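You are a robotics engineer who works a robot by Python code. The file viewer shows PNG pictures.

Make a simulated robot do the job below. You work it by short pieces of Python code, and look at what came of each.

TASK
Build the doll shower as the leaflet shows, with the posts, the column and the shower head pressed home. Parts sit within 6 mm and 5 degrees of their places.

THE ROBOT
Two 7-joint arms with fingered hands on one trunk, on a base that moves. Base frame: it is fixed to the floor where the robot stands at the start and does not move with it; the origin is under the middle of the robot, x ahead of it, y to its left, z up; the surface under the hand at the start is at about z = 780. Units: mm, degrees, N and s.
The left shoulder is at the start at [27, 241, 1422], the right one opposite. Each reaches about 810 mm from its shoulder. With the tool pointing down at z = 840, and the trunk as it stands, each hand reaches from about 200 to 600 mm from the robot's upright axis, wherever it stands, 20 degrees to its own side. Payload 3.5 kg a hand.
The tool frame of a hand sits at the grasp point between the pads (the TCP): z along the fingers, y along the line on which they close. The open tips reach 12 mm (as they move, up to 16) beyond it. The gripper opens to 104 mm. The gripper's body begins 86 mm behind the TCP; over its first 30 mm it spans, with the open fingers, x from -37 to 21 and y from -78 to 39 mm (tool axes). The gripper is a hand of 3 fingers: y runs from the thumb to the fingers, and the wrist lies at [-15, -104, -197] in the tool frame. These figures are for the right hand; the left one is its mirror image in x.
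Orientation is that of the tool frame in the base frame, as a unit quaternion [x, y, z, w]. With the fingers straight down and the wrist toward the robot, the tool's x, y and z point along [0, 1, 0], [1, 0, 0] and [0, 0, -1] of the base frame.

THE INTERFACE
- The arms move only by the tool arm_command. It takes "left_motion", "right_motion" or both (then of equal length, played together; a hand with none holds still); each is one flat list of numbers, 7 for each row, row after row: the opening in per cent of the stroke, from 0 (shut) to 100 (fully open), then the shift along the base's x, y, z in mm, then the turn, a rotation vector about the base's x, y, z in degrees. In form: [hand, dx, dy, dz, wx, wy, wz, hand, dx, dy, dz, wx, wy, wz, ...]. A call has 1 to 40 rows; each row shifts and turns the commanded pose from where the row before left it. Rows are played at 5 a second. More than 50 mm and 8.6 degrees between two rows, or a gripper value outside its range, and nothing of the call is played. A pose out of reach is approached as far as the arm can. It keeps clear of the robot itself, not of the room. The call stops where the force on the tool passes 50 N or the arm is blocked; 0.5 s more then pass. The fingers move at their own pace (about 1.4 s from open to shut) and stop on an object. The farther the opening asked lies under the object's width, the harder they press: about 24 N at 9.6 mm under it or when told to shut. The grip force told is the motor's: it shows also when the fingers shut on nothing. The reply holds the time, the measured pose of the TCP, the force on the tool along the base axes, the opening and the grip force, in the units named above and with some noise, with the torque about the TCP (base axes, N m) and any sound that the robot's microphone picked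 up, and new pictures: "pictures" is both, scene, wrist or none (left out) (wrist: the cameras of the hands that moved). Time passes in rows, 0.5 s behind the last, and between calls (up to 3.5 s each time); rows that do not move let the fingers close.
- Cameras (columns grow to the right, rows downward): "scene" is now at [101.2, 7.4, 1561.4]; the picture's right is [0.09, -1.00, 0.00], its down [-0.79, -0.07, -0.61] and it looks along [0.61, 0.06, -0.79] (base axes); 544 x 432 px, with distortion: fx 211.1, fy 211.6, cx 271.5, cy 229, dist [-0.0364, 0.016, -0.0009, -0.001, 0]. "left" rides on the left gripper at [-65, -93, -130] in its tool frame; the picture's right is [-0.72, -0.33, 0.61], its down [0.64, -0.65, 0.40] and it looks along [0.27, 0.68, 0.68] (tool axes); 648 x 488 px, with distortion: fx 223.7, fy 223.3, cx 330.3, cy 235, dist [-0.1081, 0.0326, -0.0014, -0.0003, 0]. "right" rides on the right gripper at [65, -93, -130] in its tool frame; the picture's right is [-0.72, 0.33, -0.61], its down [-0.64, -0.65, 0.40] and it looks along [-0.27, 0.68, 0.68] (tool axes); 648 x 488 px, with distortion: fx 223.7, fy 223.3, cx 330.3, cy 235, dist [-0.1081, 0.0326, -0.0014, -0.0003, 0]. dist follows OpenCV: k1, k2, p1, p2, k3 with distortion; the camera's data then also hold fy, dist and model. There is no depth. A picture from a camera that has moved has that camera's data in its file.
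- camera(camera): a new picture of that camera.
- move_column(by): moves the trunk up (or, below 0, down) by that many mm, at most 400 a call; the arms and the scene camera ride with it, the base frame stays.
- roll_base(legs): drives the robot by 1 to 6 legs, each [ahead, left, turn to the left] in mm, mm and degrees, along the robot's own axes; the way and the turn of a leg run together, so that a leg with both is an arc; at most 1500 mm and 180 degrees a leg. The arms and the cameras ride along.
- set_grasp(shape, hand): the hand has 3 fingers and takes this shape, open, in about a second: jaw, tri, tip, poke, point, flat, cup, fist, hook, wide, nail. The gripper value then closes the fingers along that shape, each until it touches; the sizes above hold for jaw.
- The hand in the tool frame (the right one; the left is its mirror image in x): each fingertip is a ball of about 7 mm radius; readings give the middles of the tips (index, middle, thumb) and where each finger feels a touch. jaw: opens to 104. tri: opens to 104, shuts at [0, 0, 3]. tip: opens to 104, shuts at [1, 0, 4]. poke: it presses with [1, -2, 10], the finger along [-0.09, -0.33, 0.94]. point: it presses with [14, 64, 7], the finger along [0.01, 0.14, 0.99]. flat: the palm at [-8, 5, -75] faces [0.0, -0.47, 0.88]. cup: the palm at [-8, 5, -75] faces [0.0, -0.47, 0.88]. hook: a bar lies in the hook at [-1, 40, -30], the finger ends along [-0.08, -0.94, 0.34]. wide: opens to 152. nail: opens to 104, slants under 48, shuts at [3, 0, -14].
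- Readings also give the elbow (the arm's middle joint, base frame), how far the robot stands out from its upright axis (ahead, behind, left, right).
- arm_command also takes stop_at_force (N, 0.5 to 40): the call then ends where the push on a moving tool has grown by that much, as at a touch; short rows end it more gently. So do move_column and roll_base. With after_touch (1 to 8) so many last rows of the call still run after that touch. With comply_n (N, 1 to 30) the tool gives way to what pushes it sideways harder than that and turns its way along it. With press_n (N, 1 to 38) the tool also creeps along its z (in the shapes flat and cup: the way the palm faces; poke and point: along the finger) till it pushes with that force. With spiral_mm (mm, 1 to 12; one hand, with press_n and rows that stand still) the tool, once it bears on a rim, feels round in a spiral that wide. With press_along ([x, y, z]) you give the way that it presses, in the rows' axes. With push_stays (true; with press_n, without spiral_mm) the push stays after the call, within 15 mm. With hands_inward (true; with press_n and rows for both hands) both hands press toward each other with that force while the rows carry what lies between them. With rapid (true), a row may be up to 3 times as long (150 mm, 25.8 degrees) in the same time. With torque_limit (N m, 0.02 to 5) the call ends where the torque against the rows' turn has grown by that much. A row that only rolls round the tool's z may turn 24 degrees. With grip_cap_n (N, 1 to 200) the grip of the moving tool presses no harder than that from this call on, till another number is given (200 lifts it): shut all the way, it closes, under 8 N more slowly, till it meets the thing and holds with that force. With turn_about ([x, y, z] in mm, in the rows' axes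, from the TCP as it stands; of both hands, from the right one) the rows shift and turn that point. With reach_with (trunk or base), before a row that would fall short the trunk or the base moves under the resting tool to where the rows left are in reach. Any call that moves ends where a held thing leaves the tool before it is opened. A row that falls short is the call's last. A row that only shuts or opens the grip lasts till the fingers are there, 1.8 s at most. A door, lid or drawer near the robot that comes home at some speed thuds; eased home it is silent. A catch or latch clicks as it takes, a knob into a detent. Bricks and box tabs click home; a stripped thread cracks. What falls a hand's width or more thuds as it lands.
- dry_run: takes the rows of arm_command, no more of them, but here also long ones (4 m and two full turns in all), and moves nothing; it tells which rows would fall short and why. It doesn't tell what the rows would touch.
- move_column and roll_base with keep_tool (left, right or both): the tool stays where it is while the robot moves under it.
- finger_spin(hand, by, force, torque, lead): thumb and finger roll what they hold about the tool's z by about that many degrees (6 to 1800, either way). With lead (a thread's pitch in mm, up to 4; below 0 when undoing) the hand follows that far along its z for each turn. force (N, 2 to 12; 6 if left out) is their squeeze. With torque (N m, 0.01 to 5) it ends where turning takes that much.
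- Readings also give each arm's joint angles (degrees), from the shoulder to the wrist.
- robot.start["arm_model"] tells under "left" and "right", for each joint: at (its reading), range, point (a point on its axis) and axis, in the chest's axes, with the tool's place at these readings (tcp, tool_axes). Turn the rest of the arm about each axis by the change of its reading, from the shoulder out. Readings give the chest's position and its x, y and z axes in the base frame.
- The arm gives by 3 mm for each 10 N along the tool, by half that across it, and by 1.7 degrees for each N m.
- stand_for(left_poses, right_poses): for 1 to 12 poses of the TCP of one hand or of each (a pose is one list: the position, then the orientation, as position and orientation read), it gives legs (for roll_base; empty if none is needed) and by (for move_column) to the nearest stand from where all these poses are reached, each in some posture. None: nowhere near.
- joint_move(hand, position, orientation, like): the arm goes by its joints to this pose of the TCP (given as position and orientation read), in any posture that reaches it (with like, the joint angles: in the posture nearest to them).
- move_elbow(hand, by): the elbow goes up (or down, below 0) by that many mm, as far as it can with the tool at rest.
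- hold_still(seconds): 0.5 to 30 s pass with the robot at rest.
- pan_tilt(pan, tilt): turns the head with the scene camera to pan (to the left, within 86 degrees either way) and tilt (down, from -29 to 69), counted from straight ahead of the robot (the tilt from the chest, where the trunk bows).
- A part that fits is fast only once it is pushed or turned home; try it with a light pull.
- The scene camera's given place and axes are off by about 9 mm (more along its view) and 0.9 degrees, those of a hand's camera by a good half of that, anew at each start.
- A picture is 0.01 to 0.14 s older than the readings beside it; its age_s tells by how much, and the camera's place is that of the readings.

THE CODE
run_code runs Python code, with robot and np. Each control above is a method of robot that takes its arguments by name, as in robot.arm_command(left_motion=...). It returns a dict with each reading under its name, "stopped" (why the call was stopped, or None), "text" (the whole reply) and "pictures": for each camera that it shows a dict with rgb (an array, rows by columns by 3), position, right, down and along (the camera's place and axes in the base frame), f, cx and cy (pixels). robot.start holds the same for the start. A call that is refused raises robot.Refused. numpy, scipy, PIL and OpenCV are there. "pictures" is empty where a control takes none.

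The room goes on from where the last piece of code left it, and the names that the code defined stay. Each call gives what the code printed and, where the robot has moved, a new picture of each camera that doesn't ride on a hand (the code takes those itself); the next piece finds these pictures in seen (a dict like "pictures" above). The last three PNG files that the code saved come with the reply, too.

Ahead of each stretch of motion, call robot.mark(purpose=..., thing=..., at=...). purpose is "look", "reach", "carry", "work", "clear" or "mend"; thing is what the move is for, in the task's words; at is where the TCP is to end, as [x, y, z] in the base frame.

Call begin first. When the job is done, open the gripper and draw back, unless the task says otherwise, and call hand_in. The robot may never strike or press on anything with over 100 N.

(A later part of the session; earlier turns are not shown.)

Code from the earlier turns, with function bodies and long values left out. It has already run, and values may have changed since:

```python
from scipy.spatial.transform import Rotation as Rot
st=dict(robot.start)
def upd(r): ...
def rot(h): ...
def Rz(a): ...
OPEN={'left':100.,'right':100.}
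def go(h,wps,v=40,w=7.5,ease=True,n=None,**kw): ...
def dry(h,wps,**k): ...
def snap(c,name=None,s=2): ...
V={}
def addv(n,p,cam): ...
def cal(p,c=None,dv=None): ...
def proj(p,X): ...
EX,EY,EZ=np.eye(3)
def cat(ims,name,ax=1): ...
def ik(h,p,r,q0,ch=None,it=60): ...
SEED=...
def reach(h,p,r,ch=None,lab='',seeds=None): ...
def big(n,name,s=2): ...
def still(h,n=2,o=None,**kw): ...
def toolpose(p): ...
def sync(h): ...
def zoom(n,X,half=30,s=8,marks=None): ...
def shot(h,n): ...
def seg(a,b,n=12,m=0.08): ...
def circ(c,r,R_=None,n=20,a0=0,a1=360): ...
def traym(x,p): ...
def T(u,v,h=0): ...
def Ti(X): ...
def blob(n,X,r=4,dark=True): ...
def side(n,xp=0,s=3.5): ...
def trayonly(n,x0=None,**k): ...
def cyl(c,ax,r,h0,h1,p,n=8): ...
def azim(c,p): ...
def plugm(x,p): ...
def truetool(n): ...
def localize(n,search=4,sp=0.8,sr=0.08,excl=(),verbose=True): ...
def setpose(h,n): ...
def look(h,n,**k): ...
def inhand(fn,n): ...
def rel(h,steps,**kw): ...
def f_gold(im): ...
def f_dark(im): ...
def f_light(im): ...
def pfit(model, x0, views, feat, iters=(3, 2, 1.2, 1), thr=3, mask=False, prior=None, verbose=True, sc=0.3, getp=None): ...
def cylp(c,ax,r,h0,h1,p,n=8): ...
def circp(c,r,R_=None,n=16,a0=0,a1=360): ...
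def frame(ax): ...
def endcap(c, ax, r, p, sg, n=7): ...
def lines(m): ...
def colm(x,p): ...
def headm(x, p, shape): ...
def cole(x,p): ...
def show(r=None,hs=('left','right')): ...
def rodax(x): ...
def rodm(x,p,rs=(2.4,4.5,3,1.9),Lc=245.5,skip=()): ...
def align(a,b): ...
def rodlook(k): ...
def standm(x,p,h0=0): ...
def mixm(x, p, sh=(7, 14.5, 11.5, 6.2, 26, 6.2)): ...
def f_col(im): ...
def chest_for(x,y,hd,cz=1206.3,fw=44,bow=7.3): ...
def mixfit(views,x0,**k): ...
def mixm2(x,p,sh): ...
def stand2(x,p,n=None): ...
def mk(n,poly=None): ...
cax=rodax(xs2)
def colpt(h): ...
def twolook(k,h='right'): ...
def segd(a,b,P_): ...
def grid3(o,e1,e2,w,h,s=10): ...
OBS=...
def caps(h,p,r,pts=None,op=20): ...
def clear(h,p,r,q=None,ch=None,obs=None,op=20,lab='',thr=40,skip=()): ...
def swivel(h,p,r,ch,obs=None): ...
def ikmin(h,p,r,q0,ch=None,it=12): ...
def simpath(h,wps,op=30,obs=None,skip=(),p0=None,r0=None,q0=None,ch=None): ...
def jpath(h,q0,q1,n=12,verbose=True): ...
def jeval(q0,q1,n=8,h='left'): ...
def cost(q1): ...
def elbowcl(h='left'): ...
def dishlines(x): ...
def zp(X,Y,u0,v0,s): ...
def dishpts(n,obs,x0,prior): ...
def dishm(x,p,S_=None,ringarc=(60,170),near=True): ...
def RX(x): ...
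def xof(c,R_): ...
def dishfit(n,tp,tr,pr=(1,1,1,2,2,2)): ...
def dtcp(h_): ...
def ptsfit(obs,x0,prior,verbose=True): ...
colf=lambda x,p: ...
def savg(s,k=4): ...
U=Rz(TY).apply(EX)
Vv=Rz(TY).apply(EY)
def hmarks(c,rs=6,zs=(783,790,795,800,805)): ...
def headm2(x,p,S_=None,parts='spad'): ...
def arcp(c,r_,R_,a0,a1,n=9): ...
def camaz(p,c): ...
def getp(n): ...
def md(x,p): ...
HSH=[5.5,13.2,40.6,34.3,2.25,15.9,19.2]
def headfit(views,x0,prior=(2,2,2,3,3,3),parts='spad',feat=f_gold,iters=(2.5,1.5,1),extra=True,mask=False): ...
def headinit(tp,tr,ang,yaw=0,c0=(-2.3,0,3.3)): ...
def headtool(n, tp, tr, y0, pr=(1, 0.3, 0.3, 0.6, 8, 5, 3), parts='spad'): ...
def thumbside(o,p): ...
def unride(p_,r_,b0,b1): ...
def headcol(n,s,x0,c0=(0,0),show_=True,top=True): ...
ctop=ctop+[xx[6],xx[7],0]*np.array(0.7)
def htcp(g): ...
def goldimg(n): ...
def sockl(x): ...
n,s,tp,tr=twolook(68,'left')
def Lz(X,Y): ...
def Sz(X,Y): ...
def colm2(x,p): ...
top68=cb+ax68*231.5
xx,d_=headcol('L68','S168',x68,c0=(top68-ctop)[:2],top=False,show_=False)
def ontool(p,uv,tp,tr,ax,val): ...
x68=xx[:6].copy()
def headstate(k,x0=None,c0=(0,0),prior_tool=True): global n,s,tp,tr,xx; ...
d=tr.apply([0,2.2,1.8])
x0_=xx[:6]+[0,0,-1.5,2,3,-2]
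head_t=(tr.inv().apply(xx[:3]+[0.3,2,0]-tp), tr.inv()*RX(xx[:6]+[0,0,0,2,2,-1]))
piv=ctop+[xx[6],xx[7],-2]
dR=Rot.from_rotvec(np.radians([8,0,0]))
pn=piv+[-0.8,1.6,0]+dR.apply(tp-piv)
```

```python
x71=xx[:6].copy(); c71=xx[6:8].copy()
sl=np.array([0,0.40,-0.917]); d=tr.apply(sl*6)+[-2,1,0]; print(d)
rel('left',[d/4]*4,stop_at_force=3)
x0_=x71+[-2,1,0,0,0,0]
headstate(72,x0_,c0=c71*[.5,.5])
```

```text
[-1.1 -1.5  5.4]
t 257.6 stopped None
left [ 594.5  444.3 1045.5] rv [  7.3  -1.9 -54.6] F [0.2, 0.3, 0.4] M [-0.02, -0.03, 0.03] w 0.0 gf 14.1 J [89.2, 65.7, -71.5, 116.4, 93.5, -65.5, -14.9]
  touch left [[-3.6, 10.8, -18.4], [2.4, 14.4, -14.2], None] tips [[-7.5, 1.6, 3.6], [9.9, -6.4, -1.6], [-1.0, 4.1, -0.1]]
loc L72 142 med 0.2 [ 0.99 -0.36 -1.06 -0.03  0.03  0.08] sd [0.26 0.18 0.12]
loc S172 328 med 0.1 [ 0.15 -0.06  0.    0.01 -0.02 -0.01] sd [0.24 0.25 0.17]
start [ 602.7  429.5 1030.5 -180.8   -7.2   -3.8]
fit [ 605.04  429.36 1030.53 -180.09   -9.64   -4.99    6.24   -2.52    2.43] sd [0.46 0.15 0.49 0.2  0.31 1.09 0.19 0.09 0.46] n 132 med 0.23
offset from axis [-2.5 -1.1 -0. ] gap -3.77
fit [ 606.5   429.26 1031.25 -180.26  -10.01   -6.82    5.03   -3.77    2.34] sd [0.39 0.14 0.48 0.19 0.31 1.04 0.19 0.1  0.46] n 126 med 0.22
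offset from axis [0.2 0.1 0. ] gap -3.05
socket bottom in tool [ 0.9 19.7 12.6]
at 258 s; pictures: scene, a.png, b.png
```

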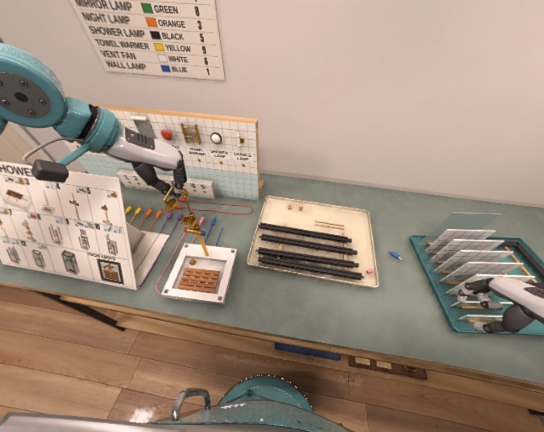

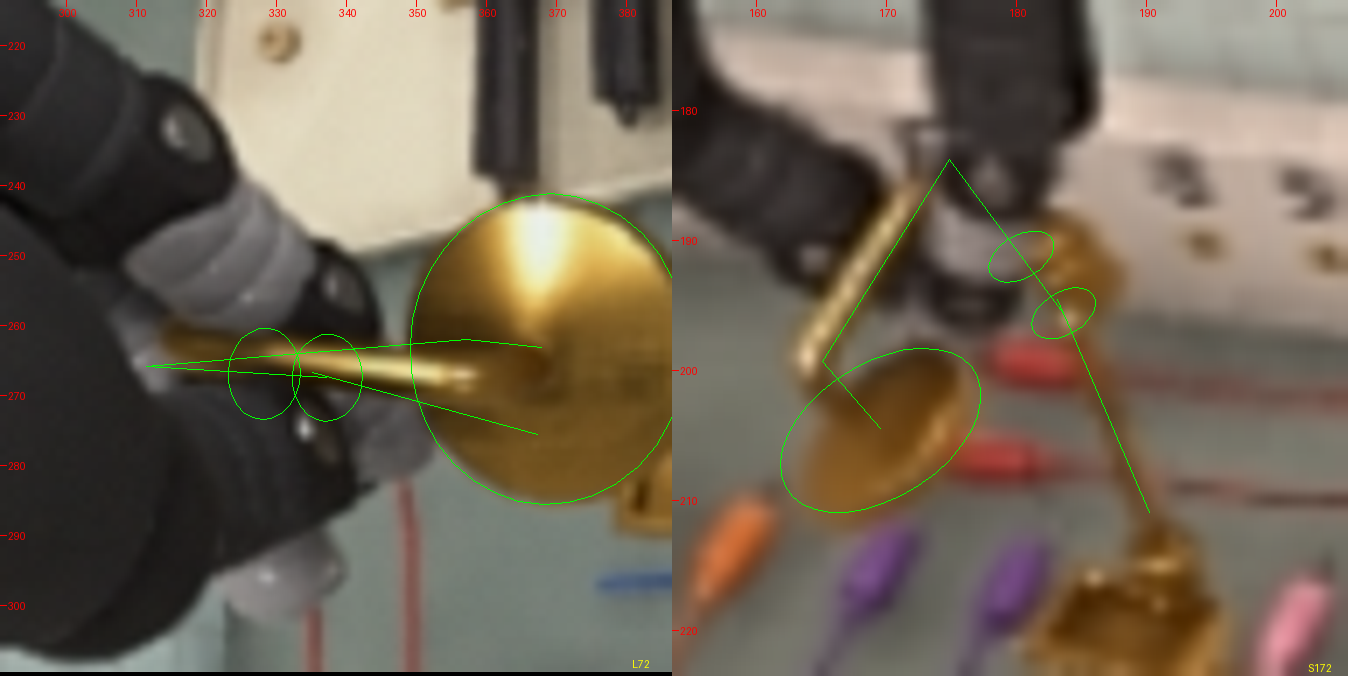

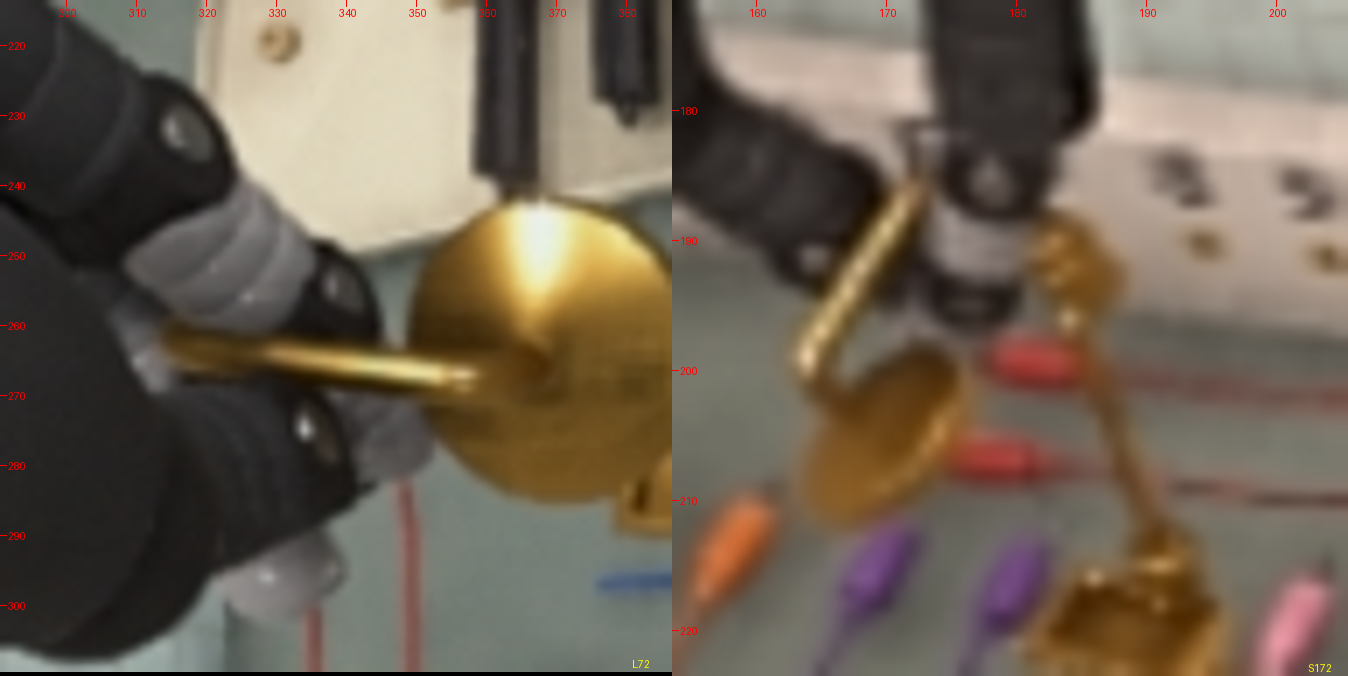

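```python
pL,pS=cal('L72'),cal('S172')
def Lz(X,Y): return (300+(X-67)/7,220+(Y-45)/7)
def Sz(X,Y): return (160+(X-757)/13,180+(Y-111)/13)
ob=[('L72',(HSH[2],0,25),Lz(525,365),1),('S172',(HSH[2],0,25),Sz(835,408),1),('L72',(HSH[2]-3,0,32.5),Lz(462,378),.7),('S172',(HSH[2]-3,0,32.5),Sz(808,358),.7),('L72',(2.5,0,32),Lz(180,345),.7),('L72',(HSH[2],0,18.5),Lz(555,350),.5),('S172',(HSH[2],0,18.5),Sz(885,435),.5),('S172',(0,0,7),Sz(1078,265),.7)]
x72=ptsfit(ob,np.array([606,426,1036,-180,-28,-5.]),[5,5,5,15,15,15])
def headm3(x,p,parts='ad'):
    R_=RX(x); c=np.array(x[:3]); cd=c+R_.apply([HSH[2],0,HSH[6]]); dl=R_.inv().apply(np.array(p['position'])-cd); az=np.degrees(np.arctan2(dl[1],dl[0])); t=2.0
    hi,lo=(0,t) if dl[2]>0 else (t,0)
    out=[arcp(cd-R_.apply([0,0,hi]),HSH[5],R_,az+95,az+265,20), arcp(cd-R_.apply([0,0,lo]),HSH[5],R_,az-80,az+80,20)] if 'd' in parts else []
    return out+headm2(x,p,None,parts.replace('d',''))
def headfit3(views,x0,parts,prior=(2,2,2,4,4,4),iters=(2.5,1.5,1,1)):
    ps={k:cal(k) for k in views}
    def gp(k): p=dict(ps[k]); p['nm']=k; return p
    x=pfit(lambda x,p:headm3(x,p,parts[p['nm']] if isinstance(parts,dict) else parts),x0,views,f_gold,iters=iters,thr=5,prior=prior,getp=gp)
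    return x
def hshow(views,x,name='a.png',W=660):
    ims=[]
    for k in views:
        p=cal(k); c=x[:3]+RX(x).apply([22,0,17]); half=int(48*p['f']/np.linalg.norm(c-p['position'])*(1.0 if k[0]!='S' else 1.3))+4
        ims.append(zoom(k,c,half=half,s=max(2,int(W/2/half)),marks=sockl(x)+lines(headm3(x,p,'d'))+[np.array([ctop,ctop-cax*40])]))
    cat(ims,name)
x72=headfit3(['L72','S172'],x72,{'L72':'ad','S172':'ads'}); hshow(['L72','S172'],x72)
Rh_=RX(x72)
for lab,a in (('sock bot',(0,0,0)),('sock top',(0,0,13)),('pipe22',(0,0,22)),('pipe top',(0,0,30)),('arm8',(8,0,34.3)),('arm16',(16,0,34.3)),('disc',(40.6,0,19))):
    print(lab,tr.inv().apply(x72[:3]+Rh_.apply(a)-tp))
def mkR(z,y): z=np.array(z,float);z/=np.linalg.norm(z); y=np.array(y,float); y=y-z*(y@z); y/=np.linalg.norm(y); return Rot.from_matrix(np.array([np.cross(y,z),y,z]).T)
for lab,z_,y_ in (('v,up',Vv,EZ),('v+u,up',Vv+.5*U,EZ),('v,down',Vv,-EZ),('v30,up',Vv*.866-EZ*.5,EZ)):
    reach('right',[560,425,1045],mkR(z_,y_),None,lab,seeds=SEED+[[60,30,-60,80,90,-40,-60],[60,30,-60,80,-90,40,100]])
```

```text
[ 604.15  419.09 1037.08 -190.81  -25.68   -7.55] sd [0.52 0.9  0.76 0.69 1.73 0.9 ] 
 res [ 0.09 -0.07  0.33 -0.03  0.13  0.17  0.15  0.05 -0.42 -0.02 -0.15 -0.02 -0.45  0.   -0.29  0.67]
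fit [ 606.79  420.72 1034.98 -189.06  -20.86   -9.64] sd [0.21 0.4  0.35 0.48 0.54 0.49] n 103 med 0.21
sock bot [-3.3 26.7  8.1]
sock top [-0.9 21.3 -3.5]
pipe22 [  0.8  17.6 -11.6]
pipe top [  2.2  14.3 -18.7]
arm8 [ -2.9   7.4 -21.4]
arm16 [ -8.9   2.2 -20.2]
disc [-30.   -7.6  -3. ]
v,up        r err 0 margin 23 q [ 53.   0. -75.  65.  17.  51.  35.] elbow [481. -18. 997.] wrist [596. 231. 941.]
v+u,up      r err 0 margin 22 q [  61.    4.  -98.   83. -102.  -55.  150.] elbow [ 503.  -34. 1018.] wrist [505. 235. 941.]
v,down      r err 0 margin 32 q [  83.    9.  -84.   96. -102.   43.   -3.] elbow [ 559.  -52. 1129.] wrist [ 566.  227. 1149.]
v30,up      r err 0 margin 34 q [ 82.  11. -98.  87.  48.  21.  27.] elbow [ 557.  -64. 1116.] wrist [ 599.  205. 1053.]
at 258 s; pictures: a.png
```

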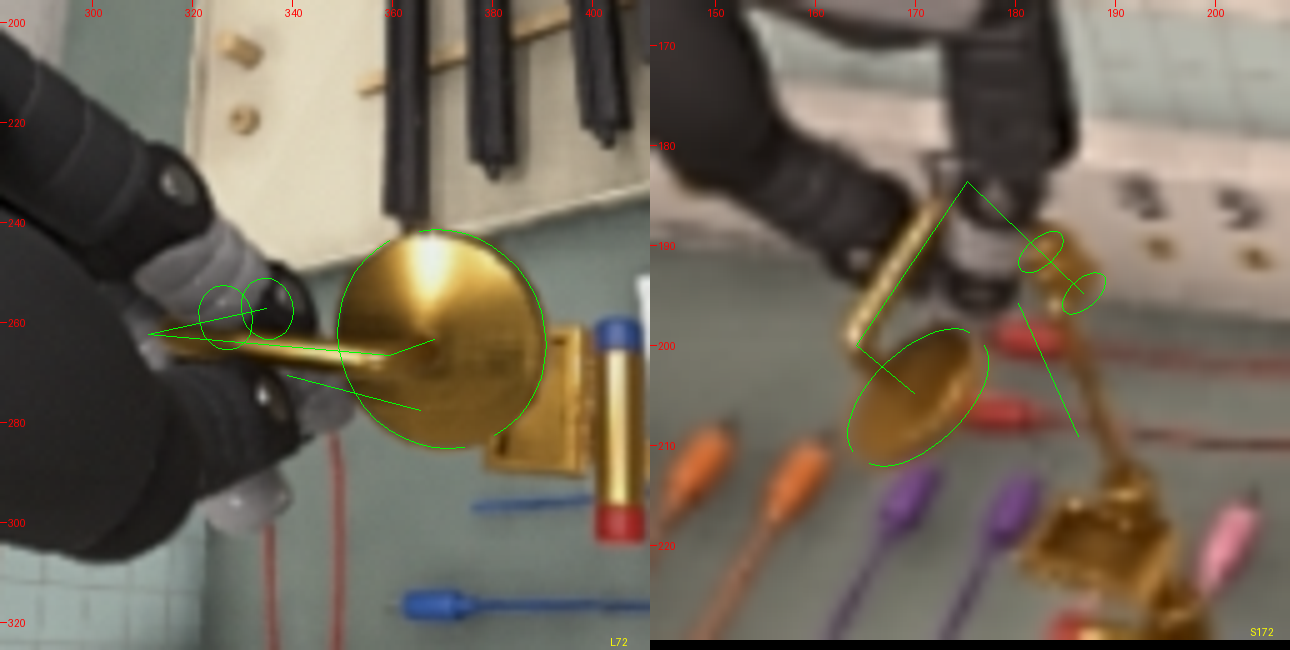

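```python
head_t=(tr.inv().apply(x72[:3]-tp), tr.inv()*RX(x72))
robot.mark(purpose='mend',thing='shower head (hand it to the right hand)',at=[float(a) for a in tp+[-5,-60,28]])
go('left',[(tp+[0,-3,16],tr,0,8),(tp+[-5,-60,28],tr,0,14)])
n,s,tp,tr=twolook(73,'left'); savg(s)
x0_=xof(tp+tr.apply(head_t[0]),tr*head_t[1]); print(x0_)
hshow([n,s],x0_,'a.png')
cat([zoom(n,x0_[:3]+[-15,0,15],half=48,s=7),zoom(s,x0_[:3]+[-12,25,-10],half=42,s=8,marks=[np.array([ctop,ctop-cax*40])])],'b.png')
```

```text
t 259.6 stopped None
left [ 589.   383.3 1073.8] rv [  7.4  -1.9 -54.6] F [0.7, -0.1, -0.3] M [0.01, 0.0, 0.01] w 0.0 gf 9.0 J [93.2, 57.4, -70.3, 120.1, 89.8, -69.8, -1.6]
  touch left [[-4.0, 10.1, -20.2], [2.1, 12.0, -11.9], None] tips [[-8.7, 1.8, 2.9], [10.0, -6.9, -0.2], [-1.0, 4.1, -0.1]]
loc L73 153 med 0.21 [ 2.68 -0.27 -0.12 -0.05 -0.07 -0.06] sd [0.31 0.19 0.14]
loc S173 301 med 0.11 [ 0.17 -0.04 -0.02  0.01 -0.02 -0.01] sd [0.24 0.25 0.18]
[ 601.7  361.3 1062.6  170.9  -20.9   -9.7]
at 260 s; pictures: scene, a.png, b.png
```

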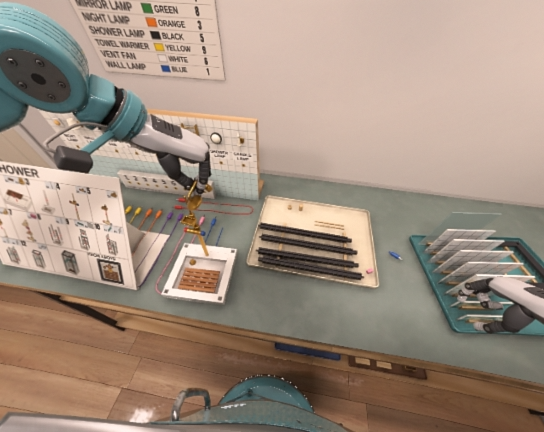

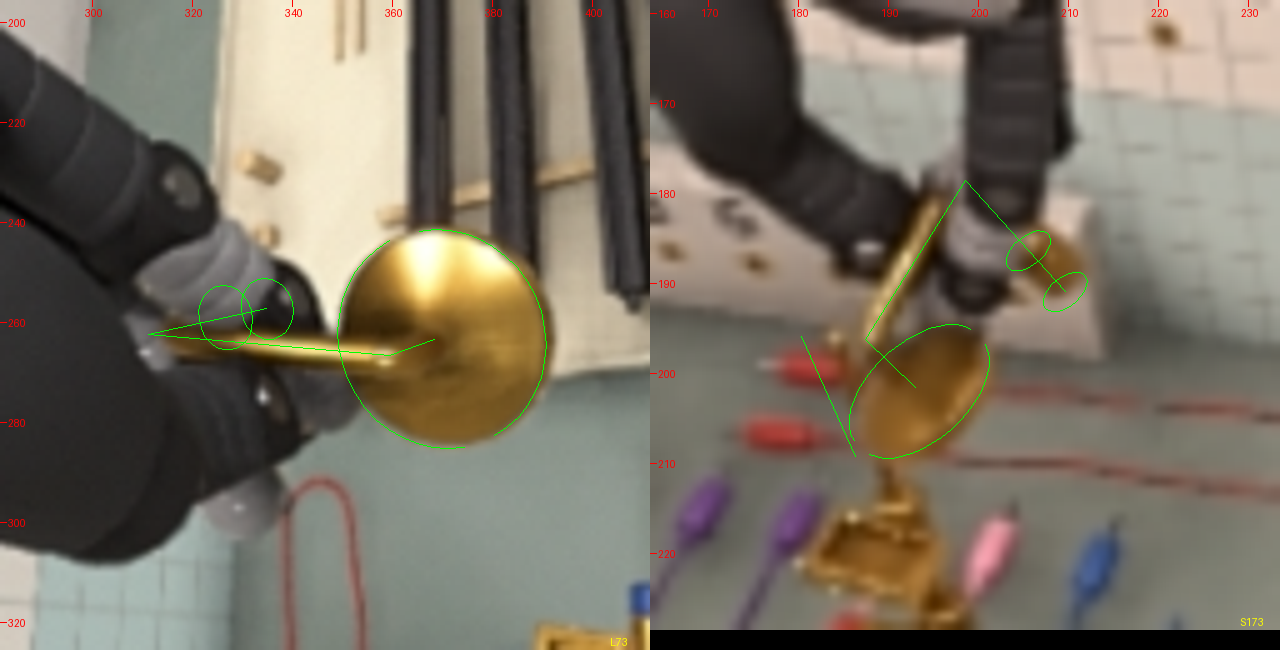

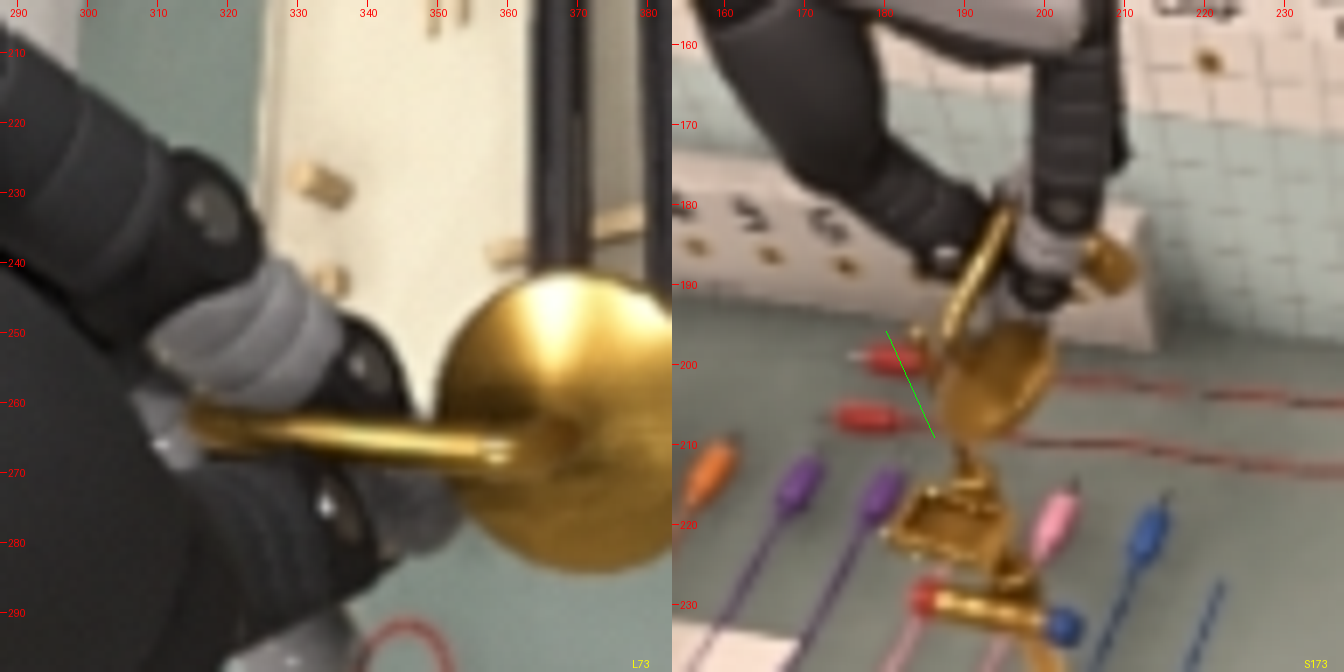

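```python
x73=headfit3([n,s],x0_,{n:'ad',s:'ads'})
Rh_=RX(x73); Rrg=mkR(-Rh_.apply(EY),Rh_.apply(EZ)); pin=x73[:3]+Rh_.apply([43.1,10.5,19.5]); grg=pin-Rrg.apply([0,0,3.8])
prer=grg-Rrg.apply(EZ)*90; print(grg,prer,Rrg.as_matrix())
rk=np.array([np.array([590,-190,0])+Rz(11.5).apply([a,b,0])+[0,0,z_] for a in np.linspace(60,240,7) for b in np.linspace(0,-190,7) for z_ in (850,905)])
OBS['rack']=rk
OBS['column']=np.array([colpt(h_) for h_ in np.linspace(0,231.5,24)])
q0=np.array(st['right_joint angles'])
for seed in ([70,20,-80,90,40,20,30],[55,30,-60,100,30,30,35],[85,20,-100,90,50,20,30]):
    q1,e,pts=ik('right',prer,Rrg,np.array(seed,float),None); print(np.round(q1),round(e,1),np.round(pts[3]))
    print(jpath('right',q0,q1,verbose=(seed[0]==70)))
```

```text
fit [ 602.39  359.57 1062.75  170.26  -24.08  -11.72] sd [0.19 0.38 0.38 0.47 0.53 0.53] n 99 med 0.29
[ 554.3  359.4 1074.1] [ 535.6  277.7 1107. ] [[-1.  -0.2  0.2]
 [ 0.1  0.4  0.9]
 [-0.3  0.9 -0.4]]
[ 57.  39. -69. 126.  34.   3.  12.] 0.0 [ 485. -218. 1047.]
0.0 [ 555. -205.  901.] dev 0 elb [ 264. -374. 1260.] {'leaflet': 705, 'column': 574, 'board': 601, 'rack': 50}
0.08 [ 572. -163.  900.] dev 26 elb [ 284. -377. 1238.] {'leaflet': 705, 'column': 563, 'board': 555, 'rack': 38}
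0.17 [ 587. -119.  901.] dev 49 elb [ 305. -377. 1216.] {'leaflet': 672, 'column': 518, 'board': 509, 'rack': 62}
0.25 [598. -74. 907.] dev 66 elb [ 326. -374. 1194.] {'leaflet': 627, 'column': 470, 'board': 464, 'rack': 100}
0.33 [605. -28. 917.] dev 79 elb [ 347. -367. 1172.] {'leaflet': 579, 'column': 423, 'board': 423, 'rack': 120}
0.42 [609.  17. 930.] dev 87 elb [ 368. -358. 1152.] {'leaflet': 532, 'column': 377, 'board': 387, 'rack': 134}
0.5 [609.  61. 946.] dev 90 elb [ 388. -345. 1133.] {'leaflet': 486, 'column': 332, 'board': 358, 'rack': 151}
0.58 [606. 104. 966.] dev 88 elb [ 407. -330. 1114.] {'leaflet': 443, 'column': 289, 'board': 337, 'rack': 159}
0.67 [598. 145. 989.] dev 80 elb [ 426. -312. 1098.] {'leaflet': 402, 'column': 249, 'board': 325, 'rack': 168}
0.75 [ 588.  183. 1015.] dev 67 elb [ 443. -292. 1082.] {'leaflet': 366, 'column': 213, 'board': 323, 'rack': 174}
0.83 [ 573.  218. 1044.] dev 49 elb [ 459. -269. 1069.] {'leaflet': 337, 'column': 186, 'board': 330, 'rack': 175}
0.92 [ 556.  250. 1075.] dev 27 elb [ 473. -245. 1057.] {'leaflet': 317, 'column': 174, 'board': 341, 'rack': 172}
1.0 [ 536.  278. 1107.] dev 0 elb [ 485. -218. 1047.] {'leaflet': 309, 'column': 171, 'board': 349, 'rack': 162}
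(np.float64(90.00529500384587), np.float64(899.5299158636485), np.float64(38.00539919009746))
[ 56.  39. -68. 126.  20.   3.  25.] 0.0 [ 483. -218. 1045.]
(np.float64(91.82775828304753), np.float64(899.8279752357066), np.float64(37.0810715285927))
[ 58.  40. -70. 126.  47.   4.  -1.] 0.0 [ 487. -219. 1051.]
(np.float64(87.88101021560504), np.float64(899.2915025586294), np.float64(38.98607848989062))
at 260 s; pictures: none, as the robot has not moved
```

```python
q1,e,pts=ik('right',prer,Rrg,np.array([62,35,-75,120,35,10,15.]),None); print(q1)
robot.mark(purpose='mend',thing='shower head (take it by its disc)',at=[float(a) for a in grg])
r=upd(robot.joint_move(hand='right',position=[float(a) for a in prer],orientation=[float(a) for a in Rrg.as_quat()],like=[float(a) for a in q1])); show()
r=upd(robot.set_grasp(shape='jaw',hand='right')); OPEN['right']=100
shot('right','R61'); shot('left','L74'); addv('S174',snap('scene'),'scene')
big('R61','a.png',1.5)
hshow(['R61','L74','S174'],x73,'b.png',W=500)
```

```text
[ 56.8  39.4 -69.2 126.   33.9   2.9  11.7]
t 263.1 stopped None
left [ 588.5  383.3 1073.7] rv [  7.3  -1.9 -54.6] F [0.4, -1.0, 0.4] M [-0.01, -0.02, 0.02] w 0.0 gf 9.0 J [95.0, 57.9, -72.3, 120.2, 90.5, -68.7, -1.6]
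right [ 535.   276.8 1107.1] rv [ 38.1 -65.5  81.1] F [-0.3, -0.3, -0.6] M [0.0, 0.0, 0.01] w 40.6 gf 0.1 J [92.4, 39.8, -108.7, 125.9, -87.5, -30.9, 145.4]
  touch left [[-4.2, 10.6, -19.3], [2.6, 10.6, -11.9], None] tips [[-8.7, 1.8, 2.9], [10.0, -6.9, -0.2], [-1.0, 4.1, -0.1]]
at 264 s; pictures: scene, a.png, b.png
```

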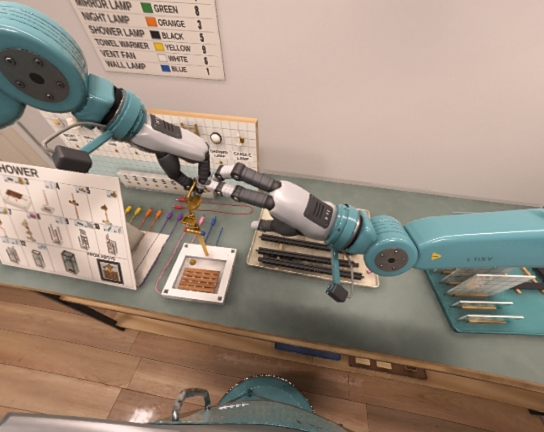

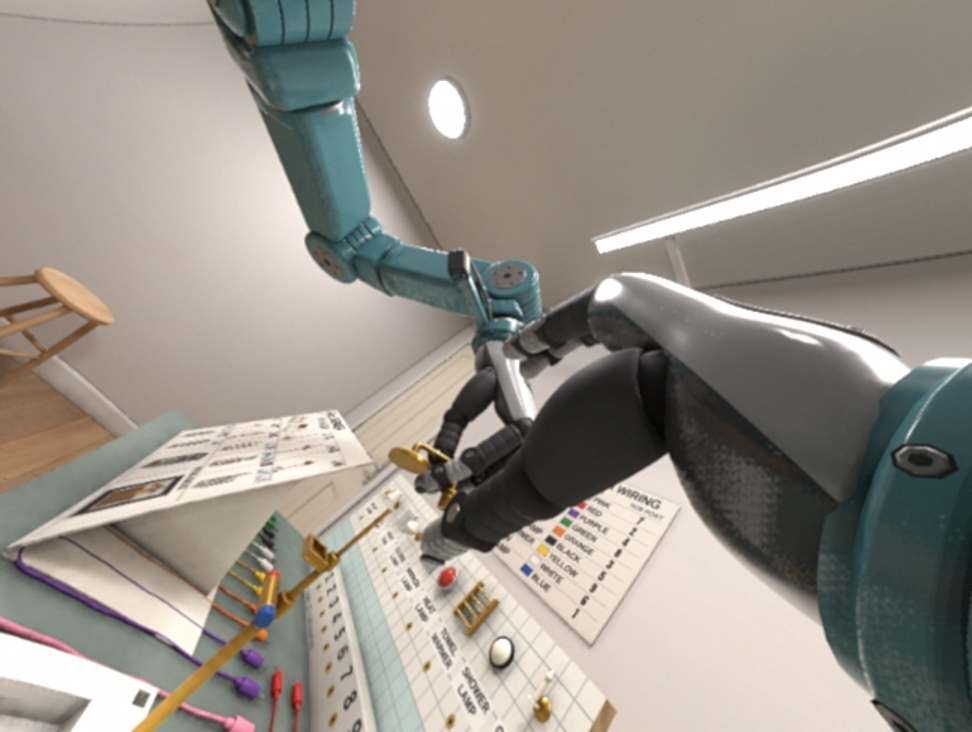

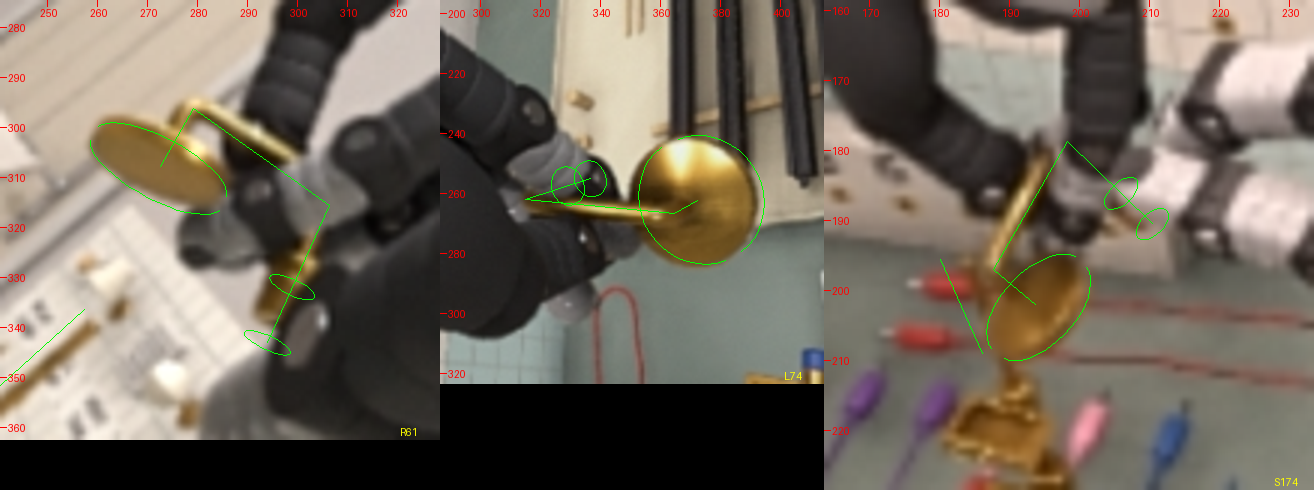

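```python
def headfit4(views,x0,parts,ref,prior=(2,2,2,4,4,4),so=0.9,iters=(3,2,1.5,1)):
    ps={k:cal(k) for k in views}; oth=[k for k in views if k!=ref]
    def gp(k): p=dict(ps[k]); p['nm']=k; return p
    def md(x,p):
        y=np.array(x[:6]); k=p['nm']
        if k!=ref: i=oth.index(k); y[:3]+=x[6+3*i:9+3*i]
        return headm3(y,p,parts[k])
    x=pfit(md,np.r_[x0,np.zeros(3*len(oth))],views,f_gold,iters=iters,thr=5,prior=list(prior)+[so]*(3*len(oth)),getp=gp)
    return x[:6]
x74=headfit4(['R61','L74','S174'],x73+[-1.5,0,1,0,0,0],{'R61':'ad','L74':'ad','S174':'ad'},'R61')
def rgoal(x):
    Rh_=RX(x); R_=mkR(-Rh_.apply(EY),Rh_.apply(EZ)); pin=x[:3]+Rh_.apply([43.1,10.5,19.0]); return pin-R_.apply([0,0,3.8]),R_
grg,Rrg=rgoal(x74); print(grg)
sync('right')
go('right',[(grg-Rrg.apply(EZ)*28,Rrg,24)],v=12,grip_cap_n=9)
still('right',1)
shot('right','R62'); shot('left','L75'); addv('S175',snap('scene'),'scene')
x75=headfit4(['R62','L75','S175'],x74,{'R62':'ad','L75':'ad','S175':'ad'},'R62')
hshow(['R62','L75','S175'],x75,'b.png',W=500); big('R62','a.png',1.5)
```

```text
fit [ 602.06  360.37 1065.88  169.92  -24.22  -14.55    1.99   -0.11    0.54    0.72   -0.93   -0.55] sd [0.28 0.6  0.27 0.39 0.32 0.29 0.41 0.61 0.49 0.55 0.61 0.67] n 132 med 0.18
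[ 553.6  359.8 1074.3]
t 265.9 stopped None
right [ 546.9  333.4 1085.4] rv [ 37.3 -67.6  82.7] F [-0.8, 0.0, -0.8] M [0.0, 0.0, -0.01] w 26.7 gf 0.0 J [89.1, 28.0, -108.0, 114.3, -89.1, -32.5, 144.5]
t 266.3 stopped None
right [ 546.9  333.3 1085.3] rv [ 37.2 -67.7  82.6] F [-0.2, 0.5, -0.4] M [-0.01, 0.01, 0.01] w 24.7 gf 0.1 J [89.1, 28.1, -108.0, 114.4, -89.0, -32.5, 144.5]
fit [ 602.37  358.88 1068.85  168.48  -26.31  -16.78    1.41    0.64    0.44    0.25   -0.69   -0.4 ] sd [0.24 0.6  0.33 0.41 0.38 0.29 0.39 0.6  0.46 0.56 0.64 0.7 ] n 114 med 0.24
at 266 s; pictures: scene, b.png, a.png
```

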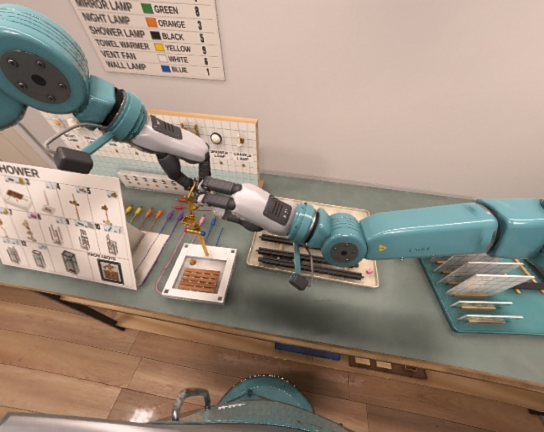

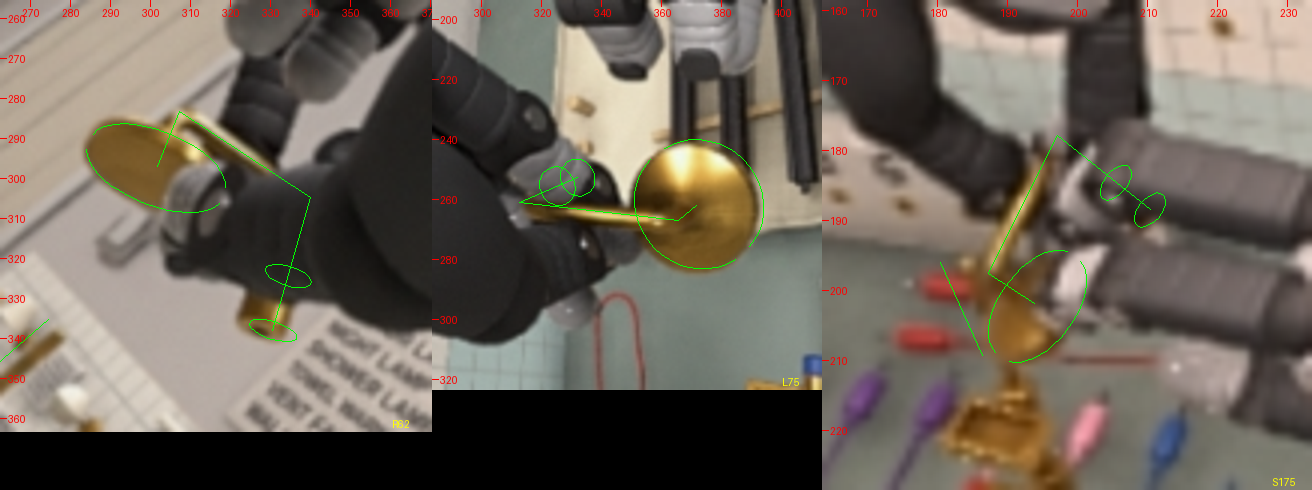

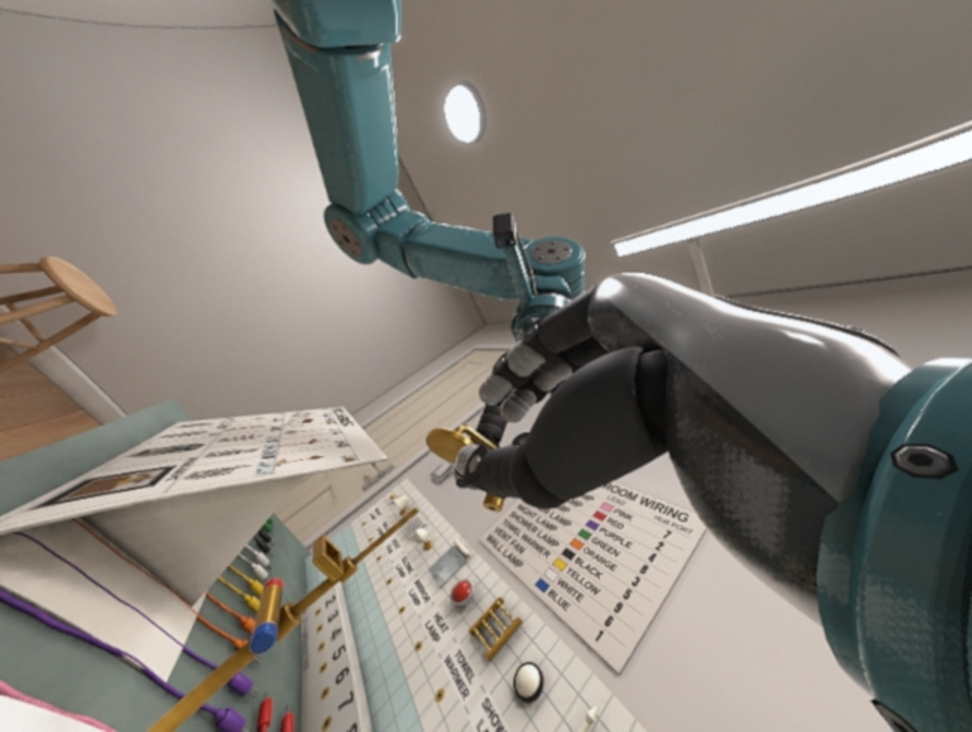

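```python
tpr,trr=toolpose(V['R62']); dc=x75[:3]+RX(x75).apply([40.6,0,18.5]); print('disc in right tool',trr.inv().apply(dc-tpr),st['right_fingertips'])
print([np.round(proj(cal('L75'),tpr+trr.apply(t))[0],1) for t in st['right_fingertips']])
xg=x74.copy(); xg[:3]=dc-RX(x74).apply([40.6,0,18.5]); grg,Rrg=rgoal(xg); print(grg-tpr,trr.inv().apply(grg-tpr))
go('right',[(grg,Rrg,20)],v=7,stop_at_force=2.5)
shot('right','R63'); shot('left','L76'); addv('S176',snap('scene'),'scene'); tpr,trr=toolpose(V['R63'])
tips_=[tpr+trr.apply(t) for t in st['right_fingertips']]
cat([zoom('R63',dc,half=45,s=7,marks=tips_+lines(headm3(xg,cal('R63'),'d'))),zoom('L76',dc,half=45,s=7,marks=tips_)],'b.png'); show()
```

```text
disc in right tool [-3.4 -0.8 42.2] [[6.7, 18.8, 3.5], [-11.0, 18.0, 3.5], [0.1, -21.1, 3.0]]
[array([378. , 207.2]), array([352. , 208.1]), array([383.8, 208.8])]
[ 6.9 25.2 -9.9] [-0.8 -0.3 27.9]
t 268.0 stopped None
right [ 553.1  358.2 1074.3] rv [ 36.5 -67.8  82.9] F [0.3, -0.4, 0.0] M [-0.01, -0.03, 0.04] w 21.7 gf 0.1 J [87.5, 23.3, -107.3, 109.0, -89.1, -32.2, 144.4]
t 268.0 stopped None
left [ 589.7  384.5 1073.1] rv [  7.5  -1.9 -54.6] F [1.2, 0.4, -0.1] M [-0.01, 0.04, -0.03] w 0.0 gf 9.1 J [94.8, 57.9, -72.5, 120.2, 90.3, -68.5, -1.7]
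right [ 553.1  357.9 1075.1] rv [ 36.5 -67.5  82.9] F [0.3, -0.4, 0.0] M [-0.01, -0.03, 0.04] w 21.7 gf 0.1 J [87.5, 23.3, -107.3, 109.0, -89.1, -32.2, 144.4]
  touch left [[-3.3, 10.3, -18.6], [1.6, 10.9, -11.2], None] tips [[-8.7, 1.8, 2.9], [10.0, -6.9, -0.2], [-1.0, 4.1, -0.1]]
at 268 s; pictures: scene, b.png
```

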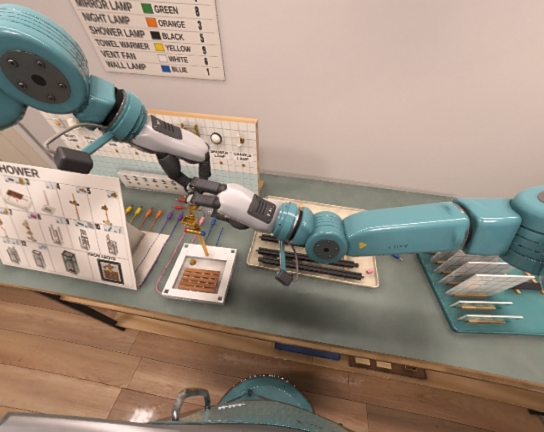

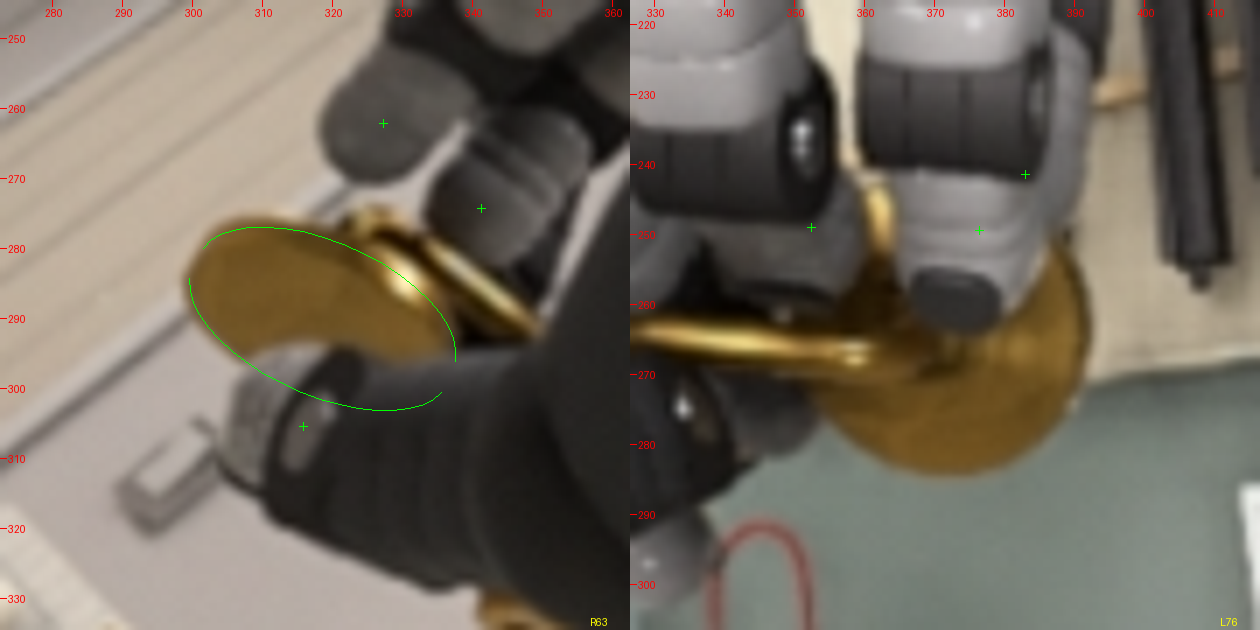

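```python
d=trr.apply([2.2,0.3,-0.8]); rel('right',[d/2]*2)
still('right',3,o=0,grip_cap_n=8)
shot('right','R64'); shot('left','L77'); addv('S177',snap('scene'),'scene'); tpr,trr=toolpose(V['R64']); show()
cat([zoom('R64',dc+[15,0,0],half=55,s=6),zoom('L77',dc+[15,0,0],half=55,s=6)],'b.png')
```

```text
t 268.7 stopped None
right [ 552.5  356.7 1076.5] rv [ 36.4 -67.6  83. ] F [0.6, 0.5, -0.5] M [-0.04, 0.0, 0.0] w 21.6 gf 0.1 J [87.4, 23.4, -107.2, 109.4, -88.6, -32.1, 143.7]
t 270.4 stopped None
right [ 552.4  356.6 1076.5] rv [ 36.5 -67.8  82.8] F [-0.3, 0.3, 0.1] M [0.01, 0.0, 0.02] w 0.0 gf 8.2 J [87.4, 23.4, -107.2, 109.4, -88.7, -32.1, 143.7]
  touch right [[4.2, -0.6, 5.1], [-11.0, 2.0, 6.0], [-0.6, -3.6, 4.0]] tips [[5.6, 4.8, 4.1], [-10.9, 7.7, 3.8], [0.6, -8.6, 3.2]]
t 270.4 stopped None
left [ 589.7  384.6 1073. ] rv [  7.4  -1.9 -54.6] F [1.5, -0.5, -0.4] M [-0.01, 0.01, -0.02] w 0.0 gf 14.1 J [94.8, 57.9, -72.5, 120.2, 90.3, -68.5, -1.7]
right [ 551.7  357.6 1074.9] rv [ 36.4 -67.6  83. ] F [-0.3, 0.3, 0.1] M [0.01, 0.0, 0.02] w 0.0 gf 8.2 J [87.4, 23.4, -107.2, 109.4, -88.7, -32.1, 143.7]
  touch left [[-2.9, 11.9, -17.3], [3.1, 9.3, -12.2], [-7.8, -0.1, -20.6]] tips [[-8.9, 0.9, 3.1], [9.2, -6.8, -1.5], [-1.2, 3.4, -0.9]]
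  touch right [[4.2, -0.6, 5.1], [-11.0, 2.0, 6.0], [-0.6, -3.6, 4.0]] tips [[5.6, 4.8, 4.1], [-10.9, 7.7, 3.8], [0.6, -8.6, 3.2]]
at 270 s; pictures: scene, b.png
```

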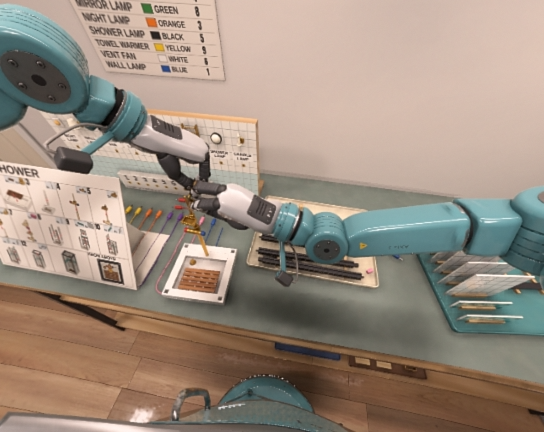

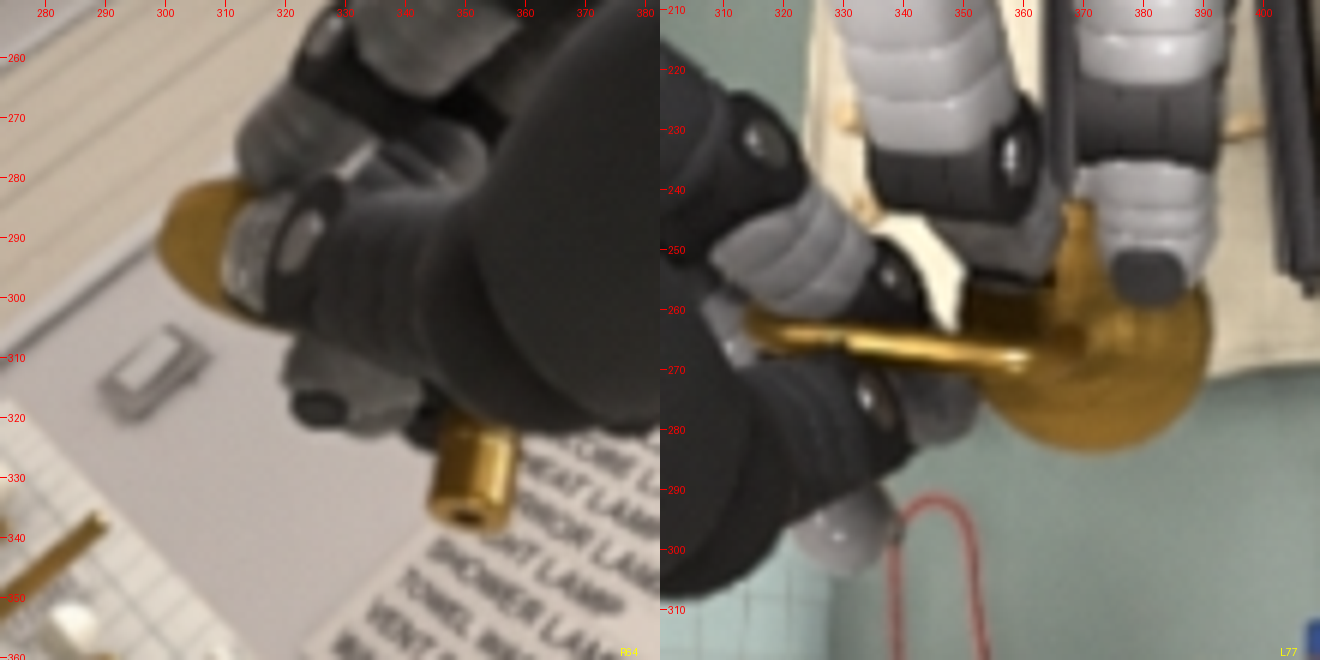

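```python
sync('left'); tl=rot('left')
m=[]
for o,d in ((0,[0,-2,0]),(10,[0,-4,0]),(10,[0,-3,-1]),(10,[0,0,-1])):
    m+=[o]+list(map(float,tl.apply(d)))+[0,0,0]
r=upd(robot.arm_command(left_motion=m)); OPEN['left']=10; show()
shot('right','R65'); shot('left','L78')
cat([zoom('R65',dc+[15,0,0],half=55,s=6),zoom('L78',dc+[15,0,0],half=55,s=6)],'b.png')
```

```text
t 271.7 stopped None
left [ 583.8  390.6 1076.9] rv [  7.4  -1.9 -54.6] F [0.2, 0.0, -0.1] M [-0.01, -0.02, 0.01] w 10.9 gf 0.1 J [94.8, 59.5, -71.9, 121.1, 91.3, -68.9, -2.3]
right [ 552.5  356.2 1076.6] rv [ 36.3 -67.7  83. ] F [-1.4, 0.2, -1.1] M [-0.02, 0.0, 0.01] w 0.0 gf 8.0 J [87.4, 23.5, -107.2, 109.5, -88.7, -32.1, 143.7]
  touch left [[-15.3, 9.6, 4.1], [0.9, 26.1, -12.2], None] tips [[-8.9, 13.3, 2.6], [8.9, 8.9, 0.9], [-0.7, -5.3, 1.2]]
  touch right [[3.9, -0.2, 5.0], [-10.9, 0.5, 5.0], [-0.4, -2.9, 4.4]] tips [[6.4, 5.6, 5.8], [-10.9, 7.7, 3.8], [0.6, -8.6, 3.2]]
at 272 s; pictures: scene, b.png
```

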